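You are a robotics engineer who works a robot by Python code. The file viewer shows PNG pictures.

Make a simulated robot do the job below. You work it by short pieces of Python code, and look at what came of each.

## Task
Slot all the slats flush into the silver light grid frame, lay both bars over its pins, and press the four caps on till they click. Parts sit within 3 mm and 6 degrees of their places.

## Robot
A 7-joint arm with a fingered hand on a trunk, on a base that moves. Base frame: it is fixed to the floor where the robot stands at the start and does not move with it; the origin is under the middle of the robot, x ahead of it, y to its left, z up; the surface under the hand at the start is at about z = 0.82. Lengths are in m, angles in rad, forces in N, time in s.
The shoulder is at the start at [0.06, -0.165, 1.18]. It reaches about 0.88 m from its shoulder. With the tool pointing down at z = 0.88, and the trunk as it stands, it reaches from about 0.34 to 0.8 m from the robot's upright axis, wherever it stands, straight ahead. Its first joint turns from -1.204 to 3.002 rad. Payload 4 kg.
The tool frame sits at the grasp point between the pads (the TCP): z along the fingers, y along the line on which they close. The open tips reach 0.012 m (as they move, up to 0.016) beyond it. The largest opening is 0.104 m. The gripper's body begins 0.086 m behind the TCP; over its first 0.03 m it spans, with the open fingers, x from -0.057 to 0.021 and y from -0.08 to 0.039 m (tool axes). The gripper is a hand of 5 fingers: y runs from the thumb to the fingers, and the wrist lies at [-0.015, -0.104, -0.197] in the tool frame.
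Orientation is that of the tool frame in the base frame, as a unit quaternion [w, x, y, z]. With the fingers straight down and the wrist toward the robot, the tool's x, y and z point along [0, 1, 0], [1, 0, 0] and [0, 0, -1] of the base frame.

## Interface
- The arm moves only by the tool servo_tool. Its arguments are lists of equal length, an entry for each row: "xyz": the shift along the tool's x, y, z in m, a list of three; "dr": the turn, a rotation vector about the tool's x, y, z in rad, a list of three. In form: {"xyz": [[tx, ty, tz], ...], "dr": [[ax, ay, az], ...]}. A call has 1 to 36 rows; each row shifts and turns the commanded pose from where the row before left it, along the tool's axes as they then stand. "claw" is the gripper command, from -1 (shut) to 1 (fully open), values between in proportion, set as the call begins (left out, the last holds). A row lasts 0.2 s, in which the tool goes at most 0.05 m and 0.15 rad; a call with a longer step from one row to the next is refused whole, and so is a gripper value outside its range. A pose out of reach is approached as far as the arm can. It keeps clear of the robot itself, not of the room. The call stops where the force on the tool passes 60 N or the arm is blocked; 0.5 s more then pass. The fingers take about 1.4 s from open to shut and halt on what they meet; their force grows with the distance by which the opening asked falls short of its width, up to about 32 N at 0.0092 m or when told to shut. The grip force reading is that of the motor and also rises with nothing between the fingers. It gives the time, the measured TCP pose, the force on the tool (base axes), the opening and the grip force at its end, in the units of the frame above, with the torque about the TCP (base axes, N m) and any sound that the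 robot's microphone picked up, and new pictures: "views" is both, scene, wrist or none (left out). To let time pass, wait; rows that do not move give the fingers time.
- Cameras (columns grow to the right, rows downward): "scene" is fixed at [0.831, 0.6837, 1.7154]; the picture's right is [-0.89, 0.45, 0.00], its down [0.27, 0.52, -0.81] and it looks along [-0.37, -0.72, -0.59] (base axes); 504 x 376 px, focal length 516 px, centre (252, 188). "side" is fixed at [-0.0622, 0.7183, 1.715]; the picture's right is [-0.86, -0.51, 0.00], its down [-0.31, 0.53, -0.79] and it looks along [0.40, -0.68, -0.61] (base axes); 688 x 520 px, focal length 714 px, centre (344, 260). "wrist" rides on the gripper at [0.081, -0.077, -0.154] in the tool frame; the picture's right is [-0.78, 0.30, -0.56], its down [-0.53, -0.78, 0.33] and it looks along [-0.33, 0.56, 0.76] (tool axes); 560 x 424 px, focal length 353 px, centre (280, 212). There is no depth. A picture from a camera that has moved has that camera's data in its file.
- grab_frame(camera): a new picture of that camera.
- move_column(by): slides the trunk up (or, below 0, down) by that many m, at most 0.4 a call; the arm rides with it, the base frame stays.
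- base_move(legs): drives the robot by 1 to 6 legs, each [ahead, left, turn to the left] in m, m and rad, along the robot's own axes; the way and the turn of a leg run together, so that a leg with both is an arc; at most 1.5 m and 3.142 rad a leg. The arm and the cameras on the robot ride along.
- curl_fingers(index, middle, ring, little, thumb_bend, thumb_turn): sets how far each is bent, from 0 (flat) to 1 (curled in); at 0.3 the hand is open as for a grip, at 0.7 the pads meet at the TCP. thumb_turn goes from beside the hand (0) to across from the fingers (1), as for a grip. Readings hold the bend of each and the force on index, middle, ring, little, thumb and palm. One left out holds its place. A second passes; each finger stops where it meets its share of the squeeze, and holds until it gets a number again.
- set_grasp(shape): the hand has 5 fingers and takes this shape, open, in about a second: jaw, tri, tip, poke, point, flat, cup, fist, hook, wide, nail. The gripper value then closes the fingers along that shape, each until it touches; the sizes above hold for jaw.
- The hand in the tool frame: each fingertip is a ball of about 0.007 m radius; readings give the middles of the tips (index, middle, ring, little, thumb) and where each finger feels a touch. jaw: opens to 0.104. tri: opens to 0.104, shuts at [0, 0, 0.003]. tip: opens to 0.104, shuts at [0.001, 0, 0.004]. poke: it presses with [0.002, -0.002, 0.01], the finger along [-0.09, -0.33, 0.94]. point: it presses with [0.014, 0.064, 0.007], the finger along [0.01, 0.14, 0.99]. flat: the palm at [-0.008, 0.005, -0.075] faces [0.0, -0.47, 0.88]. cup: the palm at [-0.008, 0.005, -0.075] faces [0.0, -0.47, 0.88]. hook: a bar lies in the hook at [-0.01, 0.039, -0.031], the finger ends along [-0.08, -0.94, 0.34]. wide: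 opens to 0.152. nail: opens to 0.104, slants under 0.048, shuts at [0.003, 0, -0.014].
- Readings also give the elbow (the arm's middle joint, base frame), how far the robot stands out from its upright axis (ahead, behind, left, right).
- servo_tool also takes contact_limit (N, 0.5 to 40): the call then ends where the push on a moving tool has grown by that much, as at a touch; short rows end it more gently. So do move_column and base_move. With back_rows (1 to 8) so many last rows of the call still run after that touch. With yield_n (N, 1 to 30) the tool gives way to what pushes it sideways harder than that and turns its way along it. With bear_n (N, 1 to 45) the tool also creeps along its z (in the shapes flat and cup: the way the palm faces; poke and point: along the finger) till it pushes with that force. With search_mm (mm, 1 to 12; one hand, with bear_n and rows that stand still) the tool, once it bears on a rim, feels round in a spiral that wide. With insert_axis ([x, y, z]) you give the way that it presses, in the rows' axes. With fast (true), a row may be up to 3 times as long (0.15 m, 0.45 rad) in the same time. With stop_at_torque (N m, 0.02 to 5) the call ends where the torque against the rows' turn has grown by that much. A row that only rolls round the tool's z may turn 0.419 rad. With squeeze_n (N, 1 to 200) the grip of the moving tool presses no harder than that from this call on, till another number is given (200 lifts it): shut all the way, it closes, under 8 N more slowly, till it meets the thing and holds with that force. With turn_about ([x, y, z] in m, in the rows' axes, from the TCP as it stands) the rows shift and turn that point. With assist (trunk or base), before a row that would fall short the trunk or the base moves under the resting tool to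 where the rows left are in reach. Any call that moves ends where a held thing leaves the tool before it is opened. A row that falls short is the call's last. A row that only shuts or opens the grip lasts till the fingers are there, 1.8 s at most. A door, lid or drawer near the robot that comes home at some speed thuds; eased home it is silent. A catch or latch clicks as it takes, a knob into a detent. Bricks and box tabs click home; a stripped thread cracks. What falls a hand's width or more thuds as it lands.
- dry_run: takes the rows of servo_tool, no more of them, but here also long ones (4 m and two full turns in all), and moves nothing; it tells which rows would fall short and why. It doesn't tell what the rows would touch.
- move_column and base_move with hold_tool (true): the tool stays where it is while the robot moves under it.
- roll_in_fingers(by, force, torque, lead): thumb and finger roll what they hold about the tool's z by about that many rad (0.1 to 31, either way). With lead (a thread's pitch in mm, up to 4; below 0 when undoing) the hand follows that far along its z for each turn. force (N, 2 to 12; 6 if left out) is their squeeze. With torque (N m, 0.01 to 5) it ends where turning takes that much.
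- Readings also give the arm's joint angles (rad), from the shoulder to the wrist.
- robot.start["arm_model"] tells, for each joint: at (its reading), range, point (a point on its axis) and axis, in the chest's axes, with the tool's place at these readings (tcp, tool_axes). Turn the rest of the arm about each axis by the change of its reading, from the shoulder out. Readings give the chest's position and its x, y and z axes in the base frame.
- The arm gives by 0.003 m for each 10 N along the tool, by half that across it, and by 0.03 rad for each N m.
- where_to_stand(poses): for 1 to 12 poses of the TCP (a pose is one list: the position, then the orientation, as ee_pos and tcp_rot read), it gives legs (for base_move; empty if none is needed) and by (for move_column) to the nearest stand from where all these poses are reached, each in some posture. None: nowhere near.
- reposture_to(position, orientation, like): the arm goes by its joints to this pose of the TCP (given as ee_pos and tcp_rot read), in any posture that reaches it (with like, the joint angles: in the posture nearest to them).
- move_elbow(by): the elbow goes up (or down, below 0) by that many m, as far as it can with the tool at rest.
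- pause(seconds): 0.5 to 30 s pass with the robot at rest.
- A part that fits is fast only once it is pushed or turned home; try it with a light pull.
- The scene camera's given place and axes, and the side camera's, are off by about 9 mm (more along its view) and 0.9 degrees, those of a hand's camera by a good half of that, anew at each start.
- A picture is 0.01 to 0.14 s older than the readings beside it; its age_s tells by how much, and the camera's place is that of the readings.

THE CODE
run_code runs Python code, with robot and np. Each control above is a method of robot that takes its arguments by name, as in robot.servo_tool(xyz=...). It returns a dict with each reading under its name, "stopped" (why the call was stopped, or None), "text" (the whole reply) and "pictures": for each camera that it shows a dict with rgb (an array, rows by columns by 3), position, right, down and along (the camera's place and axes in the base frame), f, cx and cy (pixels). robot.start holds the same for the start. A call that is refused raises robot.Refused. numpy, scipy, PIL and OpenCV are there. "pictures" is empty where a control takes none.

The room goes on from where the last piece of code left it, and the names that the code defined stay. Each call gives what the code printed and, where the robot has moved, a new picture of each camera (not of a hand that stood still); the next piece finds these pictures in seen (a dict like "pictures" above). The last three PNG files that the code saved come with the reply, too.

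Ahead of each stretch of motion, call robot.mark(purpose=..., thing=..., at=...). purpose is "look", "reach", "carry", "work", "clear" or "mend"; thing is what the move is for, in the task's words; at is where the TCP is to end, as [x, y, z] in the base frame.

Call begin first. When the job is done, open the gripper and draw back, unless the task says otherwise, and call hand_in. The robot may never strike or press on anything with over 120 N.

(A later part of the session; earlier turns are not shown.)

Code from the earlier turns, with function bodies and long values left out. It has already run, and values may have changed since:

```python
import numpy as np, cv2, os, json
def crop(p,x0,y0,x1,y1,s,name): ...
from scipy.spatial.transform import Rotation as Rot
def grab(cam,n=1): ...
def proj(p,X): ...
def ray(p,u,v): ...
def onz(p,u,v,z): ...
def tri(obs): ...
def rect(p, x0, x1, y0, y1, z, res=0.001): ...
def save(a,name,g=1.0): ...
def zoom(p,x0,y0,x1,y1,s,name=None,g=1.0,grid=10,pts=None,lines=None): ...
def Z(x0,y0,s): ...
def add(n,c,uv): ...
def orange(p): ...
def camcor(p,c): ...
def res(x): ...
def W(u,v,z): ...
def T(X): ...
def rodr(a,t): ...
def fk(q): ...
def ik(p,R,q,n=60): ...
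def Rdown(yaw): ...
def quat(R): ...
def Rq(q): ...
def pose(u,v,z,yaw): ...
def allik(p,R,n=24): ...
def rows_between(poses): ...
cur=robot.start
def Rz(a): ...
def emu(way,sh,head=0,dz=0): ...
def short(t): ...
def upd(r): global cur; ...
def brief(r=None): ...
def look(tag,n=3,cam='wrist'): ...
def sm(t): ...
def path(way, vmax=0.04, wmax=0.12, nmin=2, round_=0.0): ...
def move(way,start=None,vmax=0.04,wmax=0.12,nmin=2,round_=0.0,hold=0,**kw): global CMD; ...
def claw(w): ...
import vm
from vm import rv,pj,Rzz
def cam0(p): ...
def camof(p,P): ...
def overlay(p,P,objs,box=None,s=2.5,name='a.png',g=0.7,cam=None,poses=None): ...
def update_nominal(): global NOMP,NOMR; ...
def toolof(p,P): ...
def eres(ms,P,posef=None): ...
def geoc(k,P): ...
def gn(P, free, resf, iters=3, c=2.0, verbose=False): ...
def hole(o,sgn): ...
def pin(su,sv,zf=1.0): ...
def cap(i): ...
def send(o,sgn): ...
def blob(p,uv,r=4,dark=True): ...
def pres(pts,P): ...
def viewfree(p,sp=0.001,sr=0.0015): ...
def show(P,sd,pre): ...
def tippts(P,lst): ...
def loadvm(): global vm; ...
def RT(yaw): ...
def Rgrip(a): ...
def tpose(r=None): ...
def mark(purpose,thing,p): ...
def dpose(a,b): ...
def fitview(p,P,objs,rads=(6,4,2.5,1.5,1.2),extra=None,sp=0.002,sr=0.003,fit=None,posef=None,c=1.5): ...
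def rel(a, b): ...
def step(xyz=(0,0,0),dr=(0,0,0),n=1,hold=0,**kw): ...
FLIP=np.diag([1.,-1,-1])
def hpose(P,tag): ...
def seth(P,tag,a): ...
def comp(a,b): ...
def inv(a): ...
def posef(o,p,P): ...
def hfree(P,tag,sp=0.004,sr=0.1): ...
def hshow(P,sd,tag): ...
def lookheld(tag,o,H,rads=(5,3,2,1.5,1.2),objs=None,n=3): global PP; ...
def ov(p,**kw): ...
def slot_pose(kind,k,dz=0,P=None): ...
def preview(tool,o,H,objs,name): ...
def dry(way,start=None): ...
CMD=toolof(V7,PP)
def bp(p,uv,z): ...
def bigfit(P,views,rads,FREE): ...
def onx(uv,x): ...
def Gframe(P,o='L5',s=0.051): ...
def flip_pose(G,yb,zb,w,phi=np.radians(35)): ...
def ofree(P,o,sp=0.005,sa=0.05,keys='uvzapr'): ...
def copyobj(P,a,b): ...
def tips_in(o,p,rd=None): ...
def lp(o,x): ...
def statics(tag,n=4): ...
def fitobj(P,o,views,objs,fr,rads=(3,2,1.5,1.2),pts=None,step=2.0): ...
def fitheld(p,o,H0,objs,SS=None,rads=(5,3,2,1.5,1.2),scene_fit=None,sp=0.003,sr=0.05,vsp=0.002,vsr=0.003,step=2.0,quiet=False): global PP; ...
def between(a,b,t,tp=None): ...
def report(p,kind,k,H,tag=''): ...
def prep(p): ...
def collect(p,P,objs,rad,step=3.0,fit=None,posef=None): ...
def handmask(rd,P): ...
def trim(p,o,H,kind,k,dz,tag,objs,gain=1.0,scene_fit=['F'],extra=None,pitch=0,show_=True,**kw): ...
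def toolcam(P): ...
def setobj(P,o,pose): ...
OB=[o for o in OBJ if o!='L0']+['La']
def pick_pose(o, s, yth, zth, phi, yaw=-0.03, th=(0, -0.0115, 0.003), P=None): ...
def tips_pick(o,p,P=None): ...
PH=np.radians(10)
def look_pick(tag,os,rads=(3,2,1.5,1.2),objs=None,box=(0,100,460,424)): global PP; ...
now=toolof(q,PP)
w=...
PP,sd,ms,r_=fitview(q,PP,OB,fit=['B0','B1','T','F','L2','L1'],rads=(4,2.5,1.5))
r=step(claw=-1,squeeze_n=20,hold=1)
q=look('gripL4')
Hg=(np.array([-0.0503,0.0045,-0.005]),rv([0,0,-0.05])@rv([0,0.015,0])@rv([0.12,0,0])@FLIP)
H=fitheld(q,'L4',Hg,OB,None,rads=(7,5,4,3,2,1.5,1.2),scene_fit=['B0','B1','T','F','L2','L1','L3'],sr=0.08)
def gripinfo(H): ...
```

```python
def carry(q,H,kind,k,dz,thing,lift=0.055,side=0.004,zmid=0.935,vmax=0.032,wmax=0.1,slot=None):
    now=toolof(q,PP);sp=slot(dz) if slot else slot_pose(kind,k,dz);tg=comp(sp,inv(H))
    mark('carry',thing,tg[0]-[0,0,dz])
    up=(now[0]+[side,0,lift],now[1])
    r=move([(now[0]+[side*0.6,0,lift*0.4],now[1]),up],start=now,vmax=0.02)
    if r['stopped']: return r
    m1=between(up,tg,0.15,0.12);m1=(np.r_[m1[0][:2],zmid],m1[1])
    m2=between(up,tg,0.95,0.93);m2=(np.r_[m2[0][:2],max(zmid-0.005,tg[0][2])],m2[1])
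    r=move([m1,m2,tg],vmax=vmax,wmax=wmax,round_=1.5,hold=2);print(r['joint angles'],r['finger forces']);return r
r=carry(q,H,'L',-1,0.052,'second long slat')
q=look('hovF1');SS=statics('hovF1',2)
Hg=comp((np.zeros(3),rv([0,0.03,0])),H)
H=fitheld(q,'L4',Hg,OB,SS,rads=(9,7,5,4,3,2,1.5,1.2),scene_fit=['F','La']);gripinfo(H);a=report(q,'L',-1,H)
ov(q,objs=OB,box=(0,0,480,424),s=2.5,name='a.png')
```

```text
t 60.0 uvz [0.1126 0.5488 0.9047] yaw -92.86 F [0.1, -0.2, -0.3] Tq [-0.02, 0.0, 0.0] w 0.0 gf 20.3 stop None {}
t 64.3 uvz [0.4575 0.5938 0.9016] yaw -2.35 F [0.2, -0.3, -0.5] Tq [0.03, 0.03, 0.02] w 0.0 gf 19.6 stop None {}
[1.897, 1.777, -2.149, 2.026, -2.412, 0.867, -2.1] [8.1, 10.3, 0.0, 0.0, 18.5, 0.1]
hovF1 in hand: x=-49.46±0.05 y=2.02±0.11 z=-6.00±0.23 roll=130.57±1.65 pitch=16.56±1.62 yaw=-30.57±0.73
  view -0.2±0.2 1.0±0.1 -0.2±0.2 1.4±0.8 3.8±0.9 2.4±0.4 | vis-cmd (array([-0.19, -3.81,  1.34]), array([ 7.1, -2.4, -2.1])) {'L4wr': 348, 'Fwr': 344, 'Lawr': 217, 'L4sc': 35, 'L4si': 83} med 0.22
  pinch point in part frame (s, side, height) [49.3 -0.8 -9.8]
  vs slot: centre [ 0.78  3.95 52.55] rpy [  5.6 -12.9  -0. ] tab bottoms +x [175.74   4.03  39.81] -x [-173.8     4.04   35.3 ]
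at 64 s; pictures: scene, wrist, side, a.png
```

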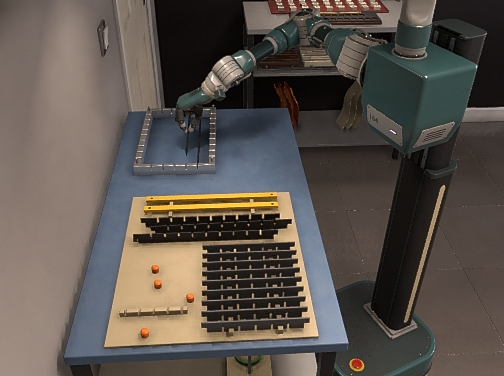

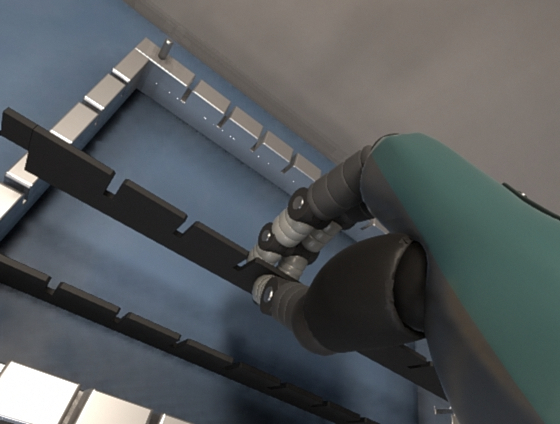

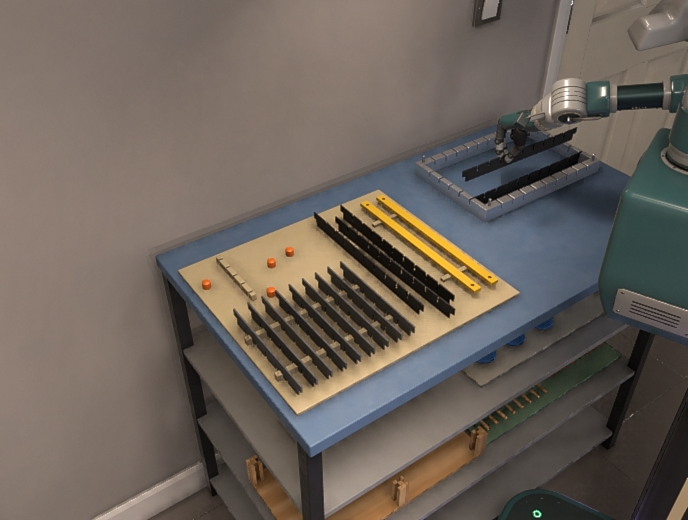

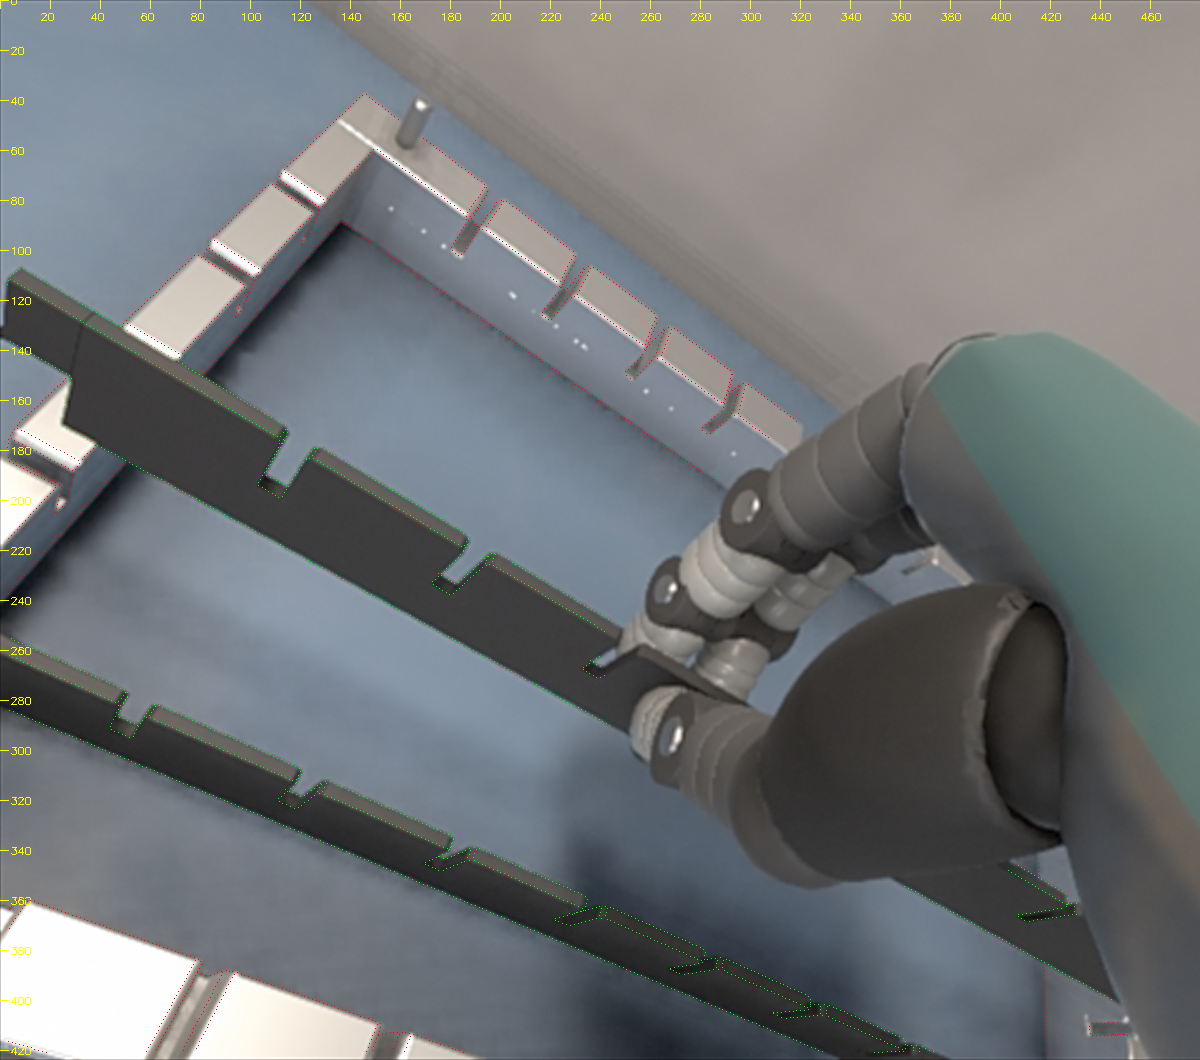

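```python
def errs(a,kind):
    L=PP['LL' if kind=='L' else 'SL']/2-0.005
    e1=a[0]+a[1]@[L,0,-0.015];e2=a[0]+a[1]@[-L,0,-0.015];c=a[0]+a[1]@[0,0,-0.03]
    return max(abs(e1[1]),abs(e2[1])),abs(c[0]),e1[2]-e2[2]
def lower(q,o,H,kind,k,tag,objs,sf,levels=(0.032,0.0175),tol=(0.0016,0.0012)):
    for i,dz in enumerate(levels):
        q,H,a=trim(q,o,H,kind,k,dz,f'{tag}{i}',objs,scene_fit=sf,vmax=0.008 if i==0 else 0.005,show_=False,**({} if i==0 else dict(contact_limit=3)))
        lat,al,dp=errs(a,kind)
        if cur['stopped'] or lat>tol[0] or al>tol[1]:
            print('CHECK',lat,al);ok=False;break
    else: ok=True
    ov(q,objs=objs,box=(0,0,480,424),s=2.5,name='a.png');return q,H,a,ok
q,H,a,ok=lower(q,'L4',H,'L',-1,'lowF1',OB,['F','La'])
```

```text
t 65.8 uvz [0.4587 0.5989 0.88  ] yaw -2.49 F [0.2, 0.0, -0.7] Tq [0.04, -0.02, 0.0] w 0.0 gf 20.1 stop None {}
lowF10 in hand: x=-49.41±0.05 y=1.86±0.14 z=-6.14±0.28 roll=134.81±1.61 pitch=17.15±1.88 yaw=-25.19±0.84
  view -0.1±0.2 1.5±0.1 0.2±0.2 1.9±0.7 3.7±0.9 2.8±0.4 | vis-cmd (array([-0.05,  1.21, -0.31]), array([-7. ,  5.6, -1.2])) {'L4wr': 353, 'Fwr': 307, 'Lawr': 221, 'L4sc': 31, 'L4si': 84} med 0.23
  vs slot: centre [ 0.09 -1.02 31.53] rpy [11.2 -6.8 -6.4] tab bottoms +x [174.97  -1.98  17.73] -x [-174.58    0.27   15.34]
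  asked (array([  0.94,   4.  , -21.18]), array([  5.5, -12.9,  -0. ])) got (array([  0.88,   5.22, -21.49]), array([-1.5, -7.3, -1.2]))
CHECK 0.0019817216872922193 0.0002984477458571477
at 66 s; pictures: scene, wrist, side, a.png
```

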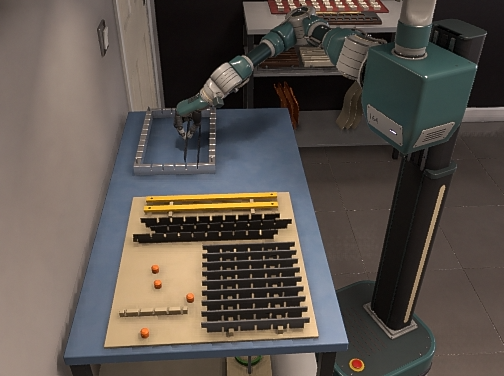

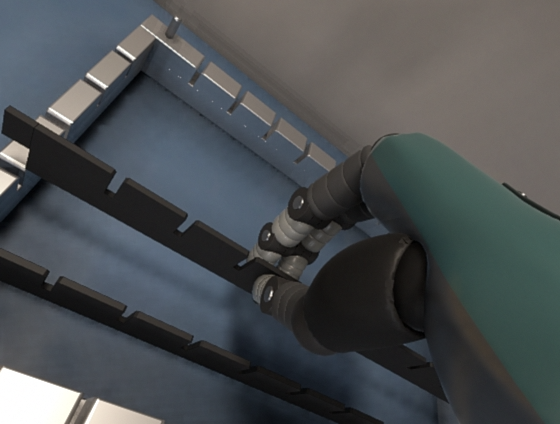

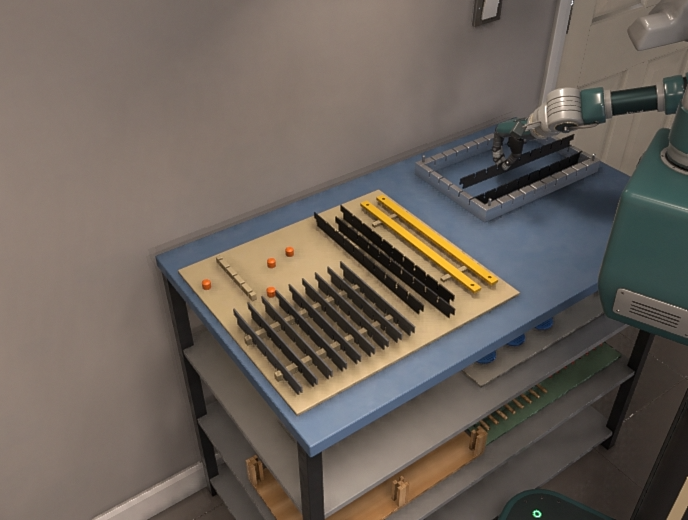

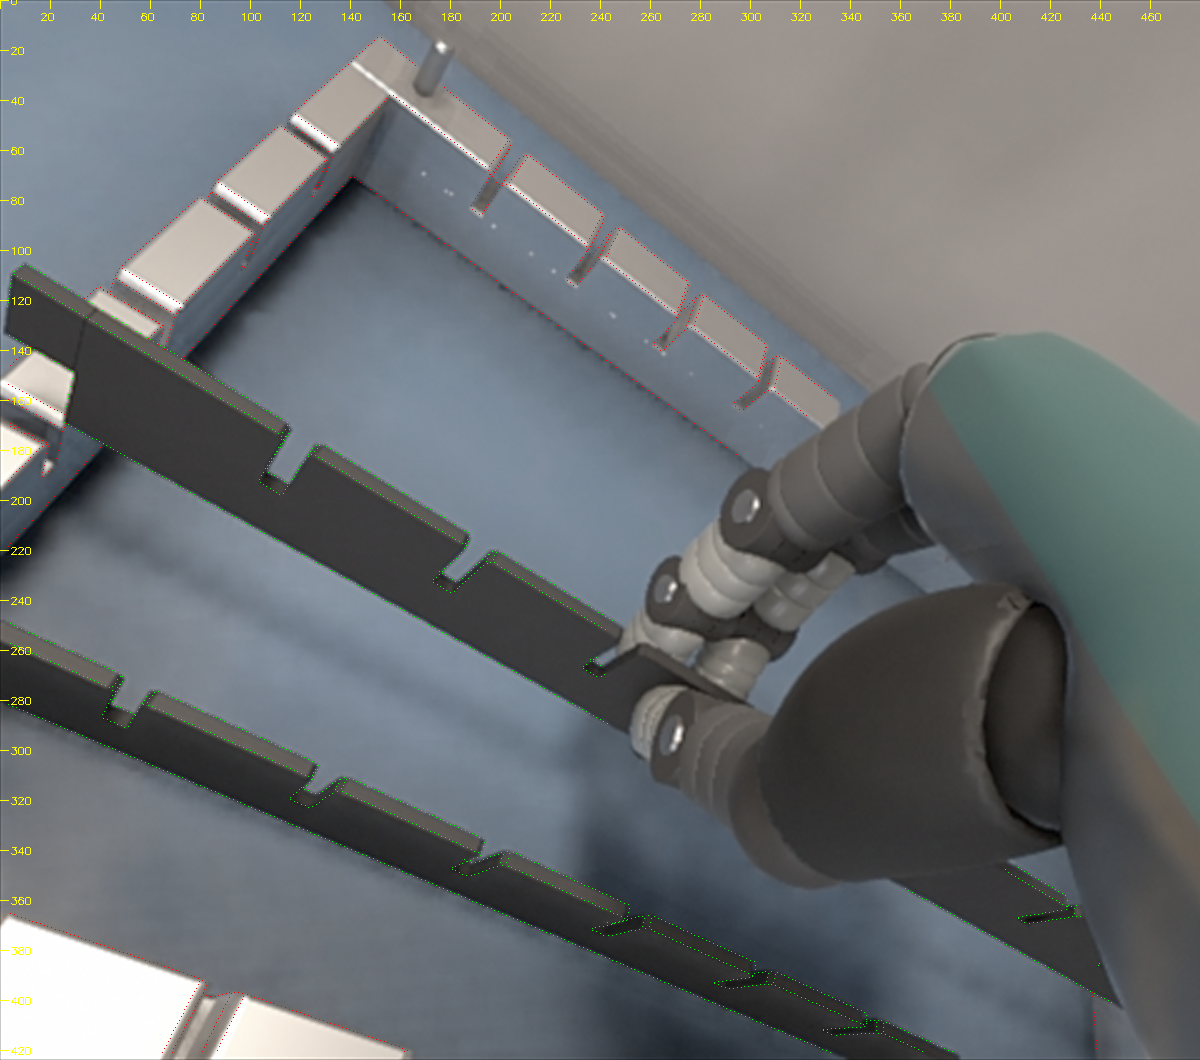

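```python
def home(q,o,H,kind,k,tag,objs,sf,thing,dz=-0.0008,lim=4):
    mark('work',thing,comp(slot_pose(kind,k,0.0),inv(H))[0])
    return trim(q,o,H,kind,k,dz,tag,objs,scene_fit=sf,vmax=0.005,contact_limit=lim)
q,H,a,ok=lower(q,'L4',H,'L',-1,'lowF1b',OB,['F','La'],levels=(0.0175,),tol=(0.0012,0.0009))
if ok: q,H,a=home(q,'L4',H,'L',-1,'homeF1',OB,['F','La'],'second long slat')
```

```text
t 67.0 uvz [0.4595 0.5979 0.8669] yaw -1.88 F [0.2, -0.9, -0.5] Tq [0.01, 0.03, -0.02] w 0.0 gf 19.9 stop None {}
lowF1b0 in hand: x=-49.44±0.05 y=1.83±0.12 z=-5.93±0.24 roll=133.56±1.59 pitch=19.87±1.70 yaw=-24.00±0.77
  view 0.3±0.2 1.0±0.1 -0.9±0.2 0.8±0.7 3.7±1.0 4.4±0.4 | vis-cmd (array([0.95, 1.  , 0.07]), array([6.8, 0.3, 2.2])) {'L4wr': 351, 'Fwr': 301, 'Lawr': 237, 'L4sc': 25, 'L4si': 80} med 0.22
  vs slot: centre [-0.97 -1.08 17.34] rpy [-8.1 -3.2  1.4] tab bottoms +x [173.86  -0.96   2.91] -x [-175.71   -1.45    1.78]
  asked (array([  0.15,  -1.25, -14.37]), array([11.1, -7. ,  6.4])) got (array([  1.1 ,  -0.25, -14.29]), array([18. , -6.7,  8.6]))
CHECK 0.0014513536460727609 0.0008771492969247461
at 67 s; pictures: scene, wrist, side, a.png
```

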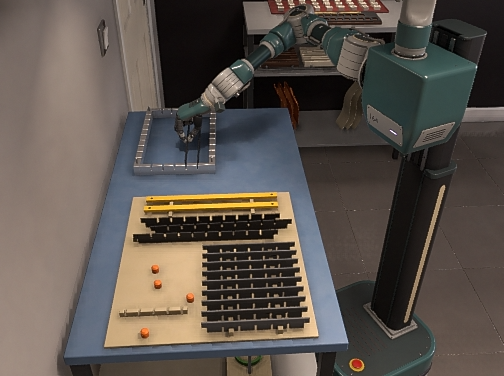

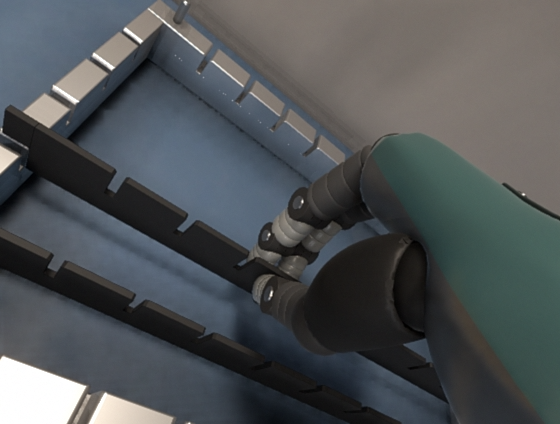

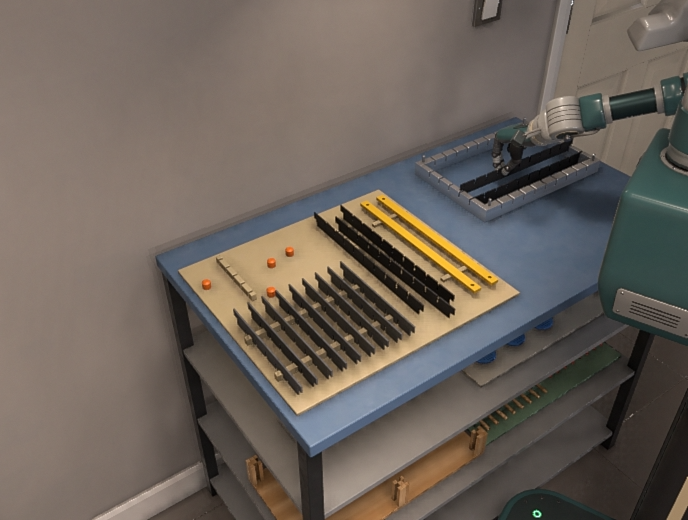

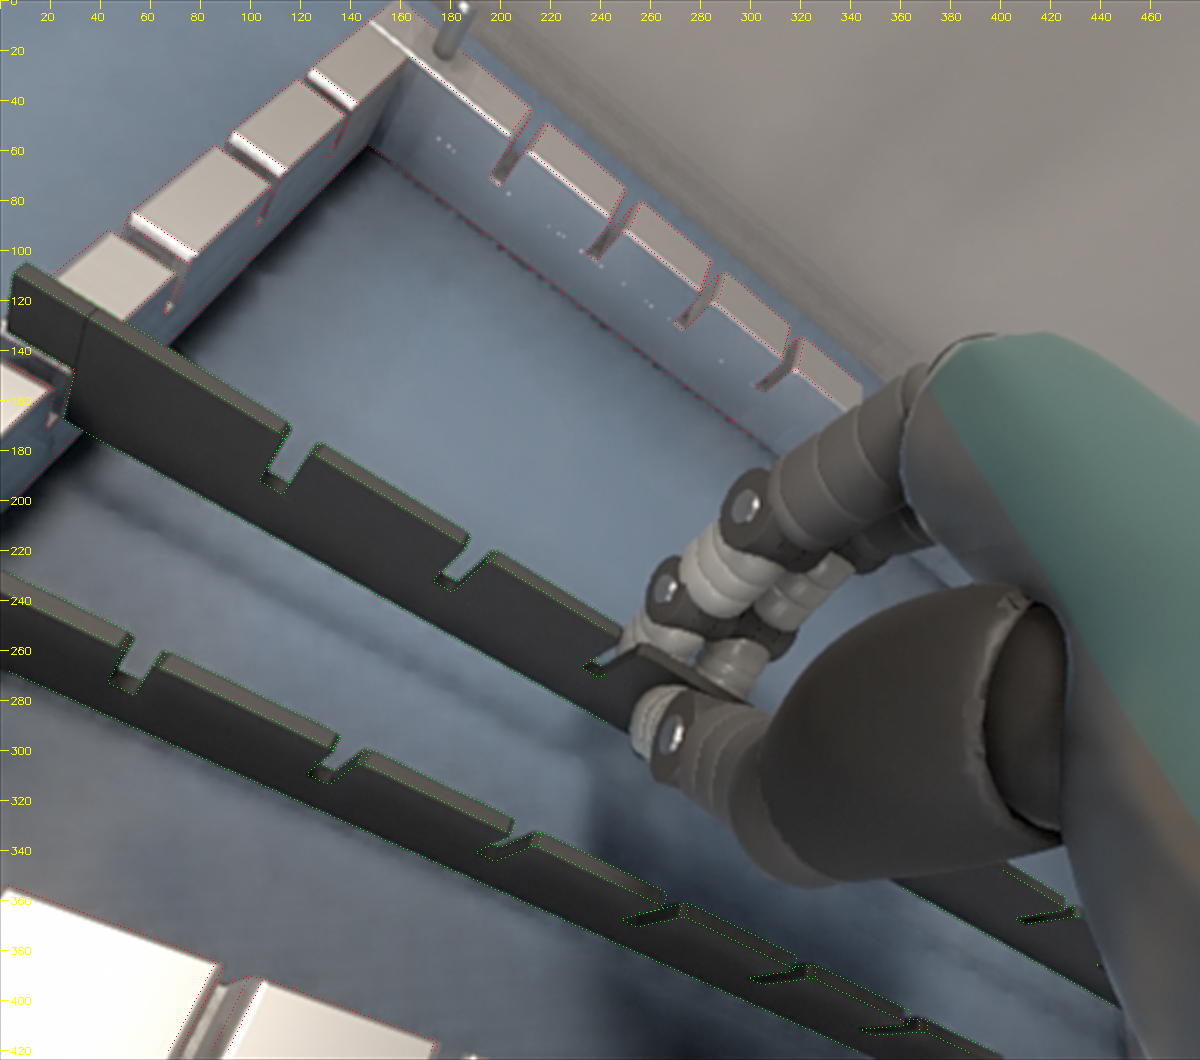

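```python
def aim(q,H,sp,roll_tol=0.02,pitch_tol=0.012,yaw_tol=0.0025,ref=(0,0,-0.015)):
    # tool pose that brings the part's ref point to its place; small tilts are left alone
    now=toolof(q,PP);part=comp(now,H);a=rel(sp,part);e=Rot.from_matrix(a[1]).as_euler('xyz')
    keep=np.where(np.abs(e)<[roll_tol,pitch_tol,yaw_tol],e,0);R=Rot.from_euler('xyz',keep).as_matrix();ref=np.array(ref)
    return now,comp(comp(sp,(ref-R@ref,R)),inv(H))
def trim(p,o,H,kind,k,dz,tag,objs,scene_fit=['F'],show_=True,first=0.0,bias=(0,0,0),aimkw={},slot=None,**kw):
    sp=slot(dz) if slot else slot_pose(kind,k,dz)
    now,tg=aim(p,H,comp(sp,(np.array(bias),np.eye(3))),**aimkw);kw.setdefault('vmax',0.008);kw.setdefault('hold',1)
    way=[tg]
    if first:
        w1=(np.r_[tg[0][:2],now[0][2]+first*(tg[0][2]-now[0][2])],tg[1])
        vm_=kw.pop('vmax');hold=kw.pop('hold')
        ps=[now,w1]+path([w1,tg],vm_,0.12)[1:];xyz,dr=rows_between(ps);xyz+=[[0.,0.,0.]]*hold;dr+=[[0.,0.,0.]]*hold
        global CMD
        upd(robot.servo_tool(xyz=xyz,dr=dr,**kw));CMD=tg;brief()
    else: move(way,start=now,**kw)
    q=look(tag,3);SS=statics(tag,2)
    H2=fitheld(q,o,H,objs,SS,rads=(4,3,2,1.5,1.2),scene_fit=scene_fit);a=report(q,kind,k,H2) if not slot else rel(slot(0),comp(toolof(q,PP),H2))
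    print('  asked',dpose(tg,now),'got',dpose(toolof(q,PP),now))
    if show_: ov(q,objs=objs,box=(0,0,480,424),s=2.5,name='a.png')
    return q,H2,a
def home(q,o,H,kind,k,tag,objs,sf,thing,dz=-0.0008,lim=4):
    mark('work',thing,comp(slot_pose(kind,k,0.0),inv(H))[0])
    return trim(q,o,H,kind,k,dz,tag,objs,scene_fit=sf,vmax=0.005,contact_limit=lim,first=0.02)
q,H,a=home(q,'L4',H,'L',-1,'homeF1',OB,['F','La'],'second long slat')
```

```text
t 68.8 uvz [0.4598 0.5973 0.8462] yaw -1.88 F [-0.2, -0.2, 1.6] Tq [-0.01, 0.01, 0.03] w 0.0 gf 20.2 stop None {}
homeF1 in hand: x=-49.23±0.04 y=2.04±0.11 z=-5.66±0.23 roll=146.71±1.66 pitch=23.92±1.71 yaw=-26.52±0.76
  view 0.7±0.2 -0.1±0.1 1.1±0.1 3.8±0.6 5.0±1.0 1.5±0.4 | vis-cmd (array([0.23, 0.6 , 0.3 ]), array([ 1.7, -0.5,  0.4])) {'L4wr': 334, 'Fwr': 307, 'Lawr': 257, 'L4sc': 30, 'L4si': 62} med 0.25
  vs slot: centre [-0.07 -0.73 -0.72] rpy [ 3.4 -6.4  4.9] tab bottoms +x [174.81   0.18 -14.6 ] -x [-174.75   -1.54  -16.84]
  asked (array([ -0.9 ,  -1.18, -18.15]), array([ 0., -0.,  0.])) got (array([ -0.67,  -0.58, -17.85]), array([ 1.7, -0.5,  0.4]))
at 69 s; pictures: scene, wrist, side, a.png
```

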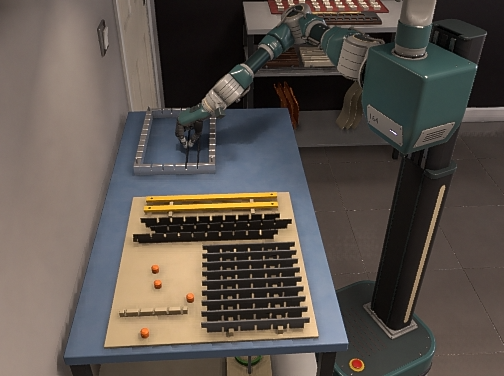

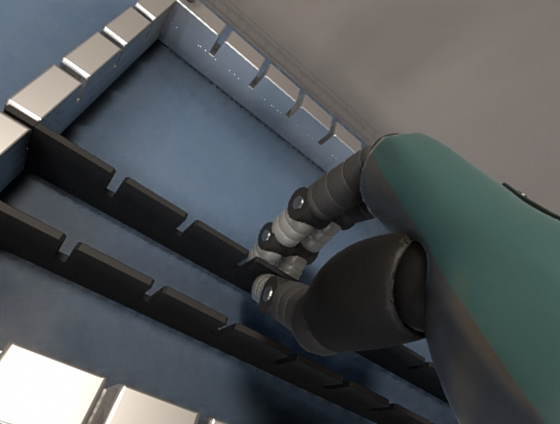

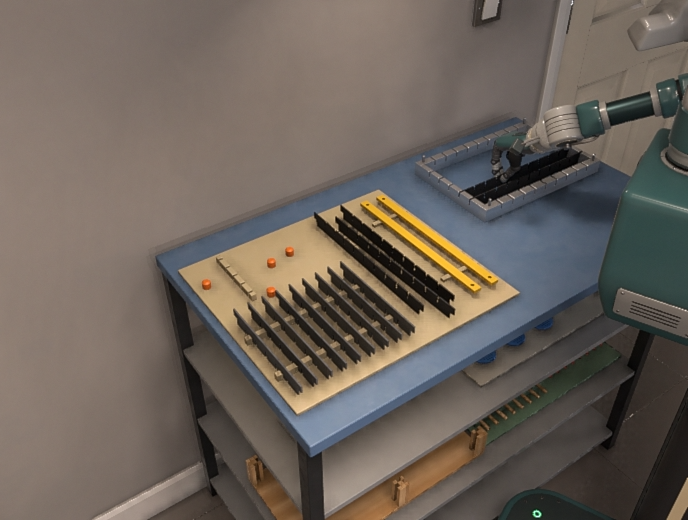

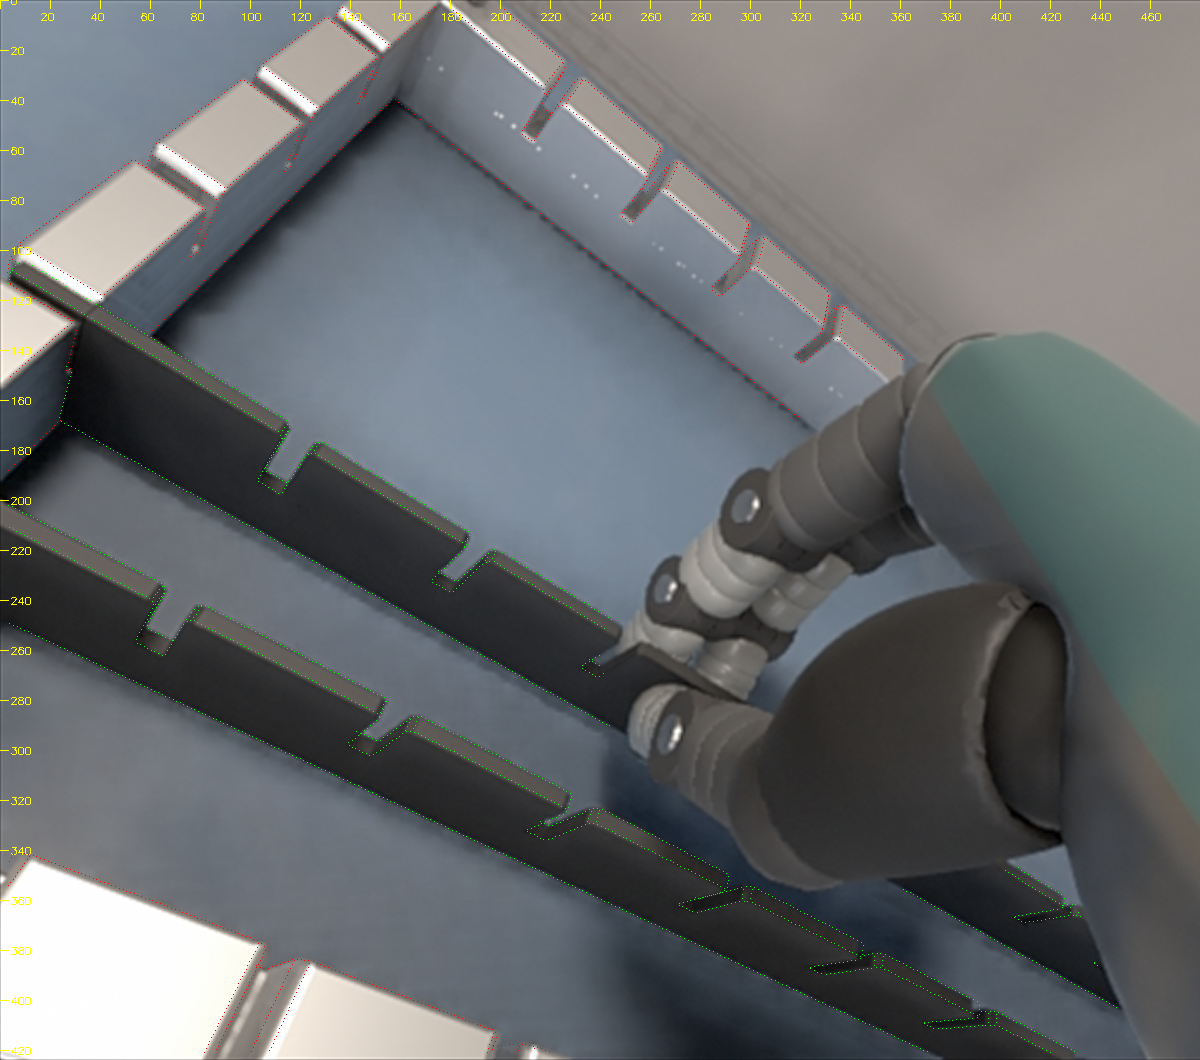

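```python
def pick2(o,s,ztop,phi=0,yaw=-0.03,y=-0.0003):
    # part's top at tool z=ztop (negative: inside the hand)
    p,_=vm.opose(o,PP);R=Rzz(PP[o+'.a']);Rt=R@(rv([0,0,yaw])@rv([-phi,0,0])@FLIP).T
    g=p+R@[s,0,ztop-0.003];return g-Rt@[0,y,0.003],Rt
def release_and_go(q,thing,nxt,hv,at,w=0.0105,rise=0.045,zmid=0.925):
    now=toolof(q,PP);up=(now[0]+[0,0,rise],now[1])
    mark('clear',thing,up[0]);step(claw=claw(w))
    r=move([(now[0]+[0,0,0.02],now[1]),up],start=now,vmax=0.025)
    if r['stopped']: return r
    if hv is None: return r
    mark('reach',nxt,at)
    m1=between(up,hv,0.15,0.12);m1=(np.r_[m1[0][:2],zmid-0.005],m1[1])
    m2=between(up,hv,0.95,0.93);m2=(np.r_[m2[0][:2],max(zmid-0.015,hv[0][2])],m2[1])
    r=move([m1,m2,hv],round_=1.5,hold=1);print(r['joint angles']);return r
def hover_fit(tag,o,objs,others=()):
    global PP
    q=look(tag);PP,sd,ms,r_=fitview(q,PP,objs)
    ex={}
    for x in (o,)+tuple(others): ex.update({x+'.u':(PP[x+'.u'],0.002),x+'.v':(PP[x+'.v'],0.002),x+'.a':(PP[x+'.a'],0.01)})
    Q,sd,ms,r_=fitview(q,PP,objs,rads=(2,1.5,1.2),extra=ex)
    for x in (o,)+tuple(others): print(' ',x,'moved du %.2f dv %.2f dyaw %.1f'%tuple(1000*y for y in(Q[x+'.u']-PP[x+'.u'],Q[x+'.v']-PP[x+'.v'],Q[x+'.a']-PP[x+'.a'])),'n',[len(m['E']) for m in ms if m['o']==x])
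    PP=Q;print('vis-cmd',dpose(toolof(q,PP),CMD),'med',np.round(np.median(np.abs(r_)),2));print(tips_pick(o,q))
    overlay(q,PP,objs,box=(0,0,480,424),s=2.5,name='a.png');return q
setobj(PP,'Lb',slot_pose('L',-1));OB=[o for o in OB if o!='L4']+['Lb']
r=release_and_go(q,'second long slat','third long slat',pick2('L3',0.051,0.022),pick2('L3',0.051,-0.0058)[0])
q=hover_fit('hovL3','L3',OB,['L2'])
```

```text
t 70.3 uvz [0.46   0.5973 0.8459] yaw -1.87 F [0.1, 0.5, -0.6] Tq [-0.03, 0.0, 0.01] w 0.0129 gf 0.1 stop None {}
t 71.6 uvz [0.4592 0.597  0.8919] yaw -1.87 F [-0.3, -0.1, -0.3] Tq [0.0, -0.04, 0.01] w 0.0129 gf 0.0 stop None {}
t 75.2 uvz [0.0822 0.5762 0.8776] yaw -91.58 F [0.1, 1.1, 0.2] Tq [-0.04, 0.0, 0.01] w 0.0129 gf 0.0 stop None {}
[1.63, 0.274, -2.014, 1.19, -1.511, 1.827, -0.267]
  L3 moved du -0.15 dv -0.09 dyaw -0.0 n [246]
  L2 moved du -0.14 dv -0.12 dyaw -1.0 n [250]
vis-cmd (array([-0.07,  1.41, -2.3 ]), array([-11. ,  -6.5,  -6.3])) med 0.19
[[ 60.7  13.1  15.2]
 [ 42.1  12.4  16.5]
 [ 52.4 -13.3  17.3]]
at 75 s; pictures: scene, wrist, side, a.png
```

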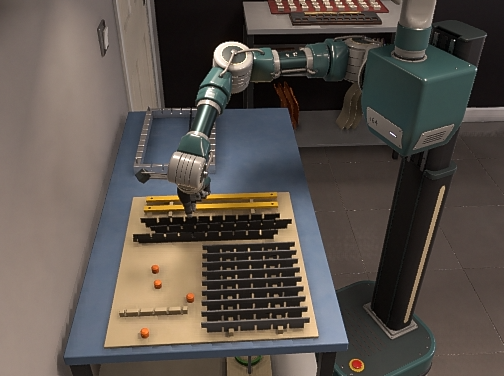

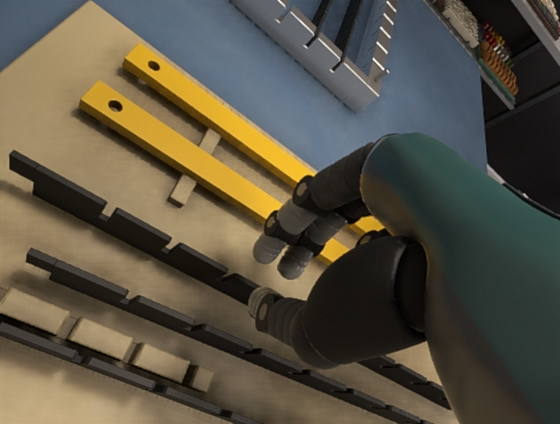

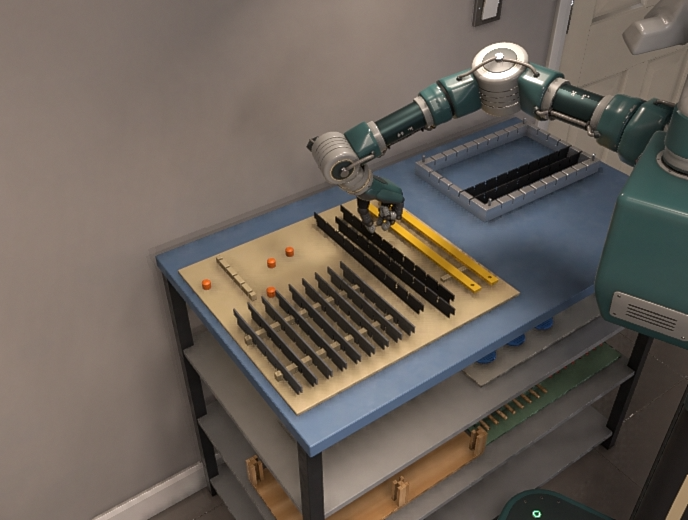

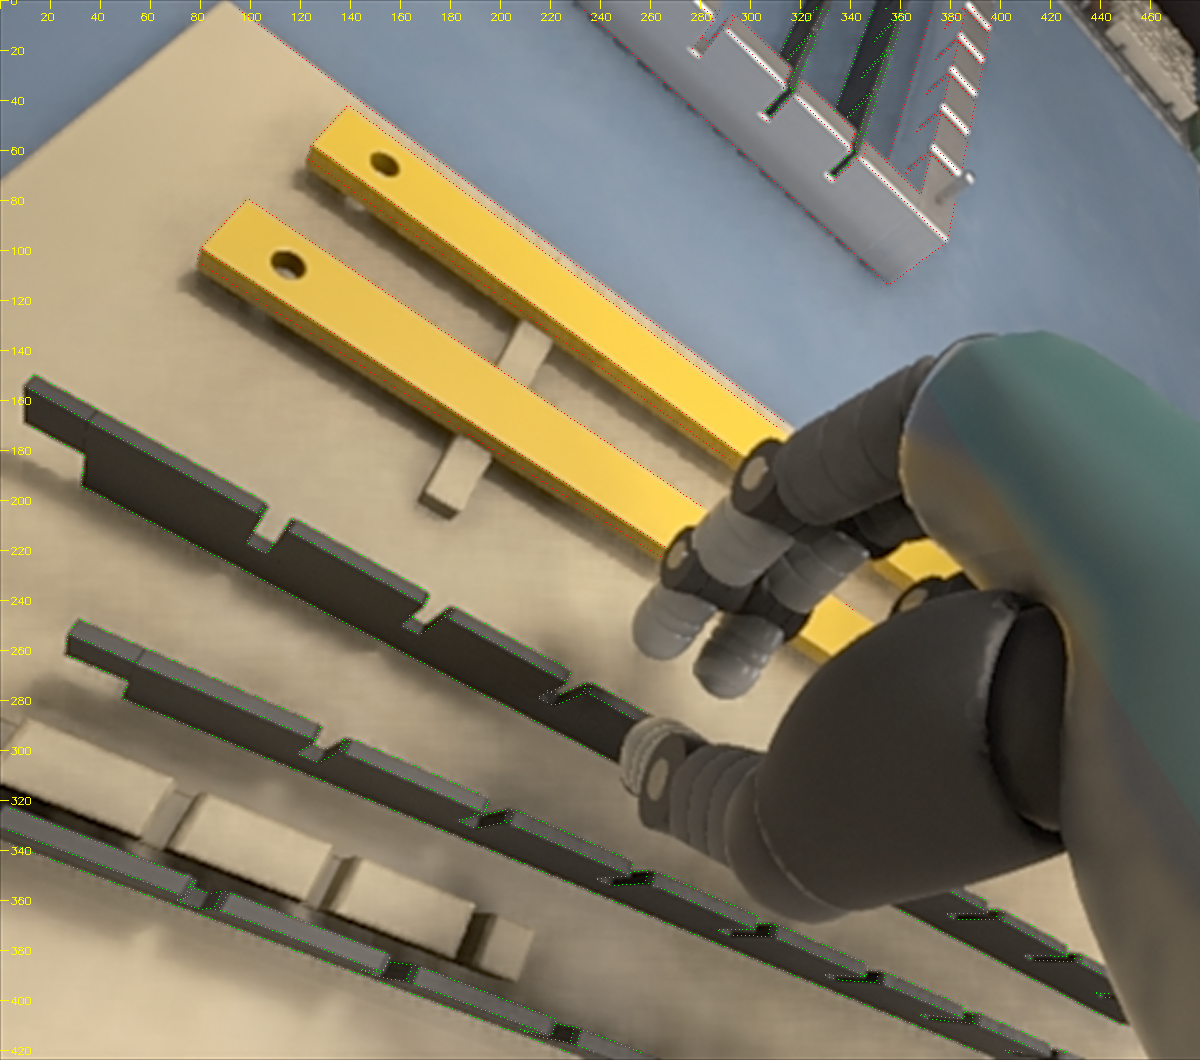

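```python
def descend(q,o,s,ztop,y=-0.0008,others=(),objs=None,tag=None,phi=0,yaw=-0.03,fixR=False):
    global CMD
    now=toolof(q,PP);tg=pick2(o,s,ztop,phi,yaw,y)
    if not fixR: tg=(tg[0]+(tg[1]-now[1])@[0,0,0.003],now[1])
    w1=(np.r_[tg[0][:2],now[0][2]-0.004],tg[1])
    ps=[now,w1]+path([w1,tg],0.006,0.12)[1:];xyz,dr=rows_between(ps)
    upd(robot.servo_tool(xyz=xyz,dr=dr,contact_limit=2.5));CMD=tg;brief()
    return look_pick(tag or 'in'+o,[o]+list(others),objs=objs)
def pinch(q,Q,o,objs,tag=None,sq=20,s=0.051):
    r=step(claw=-1,squeeze_n=sq,hold=1);print(r['finger forces'],r.get('touch'))
    a=rel(toolof(q,PP),vm.opose(o,Q));g=a[0]+a[1]@[s,0,0]
    R=rv([0,0,-0.035])@rv([0.115,0,0])@FLIP;Hg=(np.array([g[0],0.0005,g[2]])-R@[s,0,0],R)
    q=look(tag or 'grip'+o);H=fitheld(q,o,Hg,objs,None,rads=(7,5,4,3,2,1.5,1.2),sr=0.06);gripinfo(H)
    ov(q,objs=objs,box=(0,80,460,424),s=2.5,name='b.png');return q,H
q,Q=descend(q,'L3',0.051,-0.006,others=['L2'])
tp=tips_pick('L3',q)
if not cur['stopped'] and abs(tp[:2,1].mean()+tp[2,1])/2<2.2 and tp[2,2]<-7: q,H=pinch(q,Q,'L3',OB)
```

```text
t 77.1 uvz [0.0829 0.5746 0.8527] yaw -91.47 F [-0.2, 0.2, -1.4] Tq [0.0, -0.03, 0.01] w 0.0129 gf 0.0 stop None {}
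vis-cmd (array([-0.51,  0.08,  0.85]), array([1.3, 1.9, 2.9]))
  L3 moved du 0.05 dv 0.03 dyaw 0.2 roll 2.9
  L2 moved du 0.01 dv 0.06 dyaw 0.2 roll 4.0
[[ 59.3  13.   -9.7]
 [ 40.7  12.3  -8.4]
 [ 50.9 -13.4  -7.5]]
t 78.8 uvz [0.0828 0.5747 0.8525] yaw -91.47 F [-0.1, -0.3, 0.7] Tq [-0.01, 0.0, 0.03] w 0.0 gf 20.2 stop None {}
[7.8, 10.6, 0.0, 0.0, 17.9, 0.0] [[0.0073, -0.0002, 0.0029], [-0.0067, 0.0008, 0.0027], None, None, [0.0, -0.0022, 0.0025]]
gripL3 in hand: x=-50.61±0.05 y=0.96±0.12 z=-5.83±0.25 roll=83.56±1.57 pitch=16.11±1.74 yaw=-24.48±0.79
  view -0.5±0.1 -0.4±0.1 1.4±0.1 3.6±0.8 -2.0±0.4 0.7±0.2 | vis-cmd (array([-1.02, -0.33,  0.03]), array([2.3, 1. , 3.4])) {'L3wr': 359, 'L1wr': 91, 'L2wr': 287, 'B0wr': 169, 'B1wr': 163, 'Fwr': 128, 'Twr': 82, 'Lawr': 22, 'Lbwr': 7} med 0.19
  pinch point in part frame (s, side, height) [50.5 -1.1 -9.6]
at 79 s; pictures: scene, wrist, side, a.png, b.png
```

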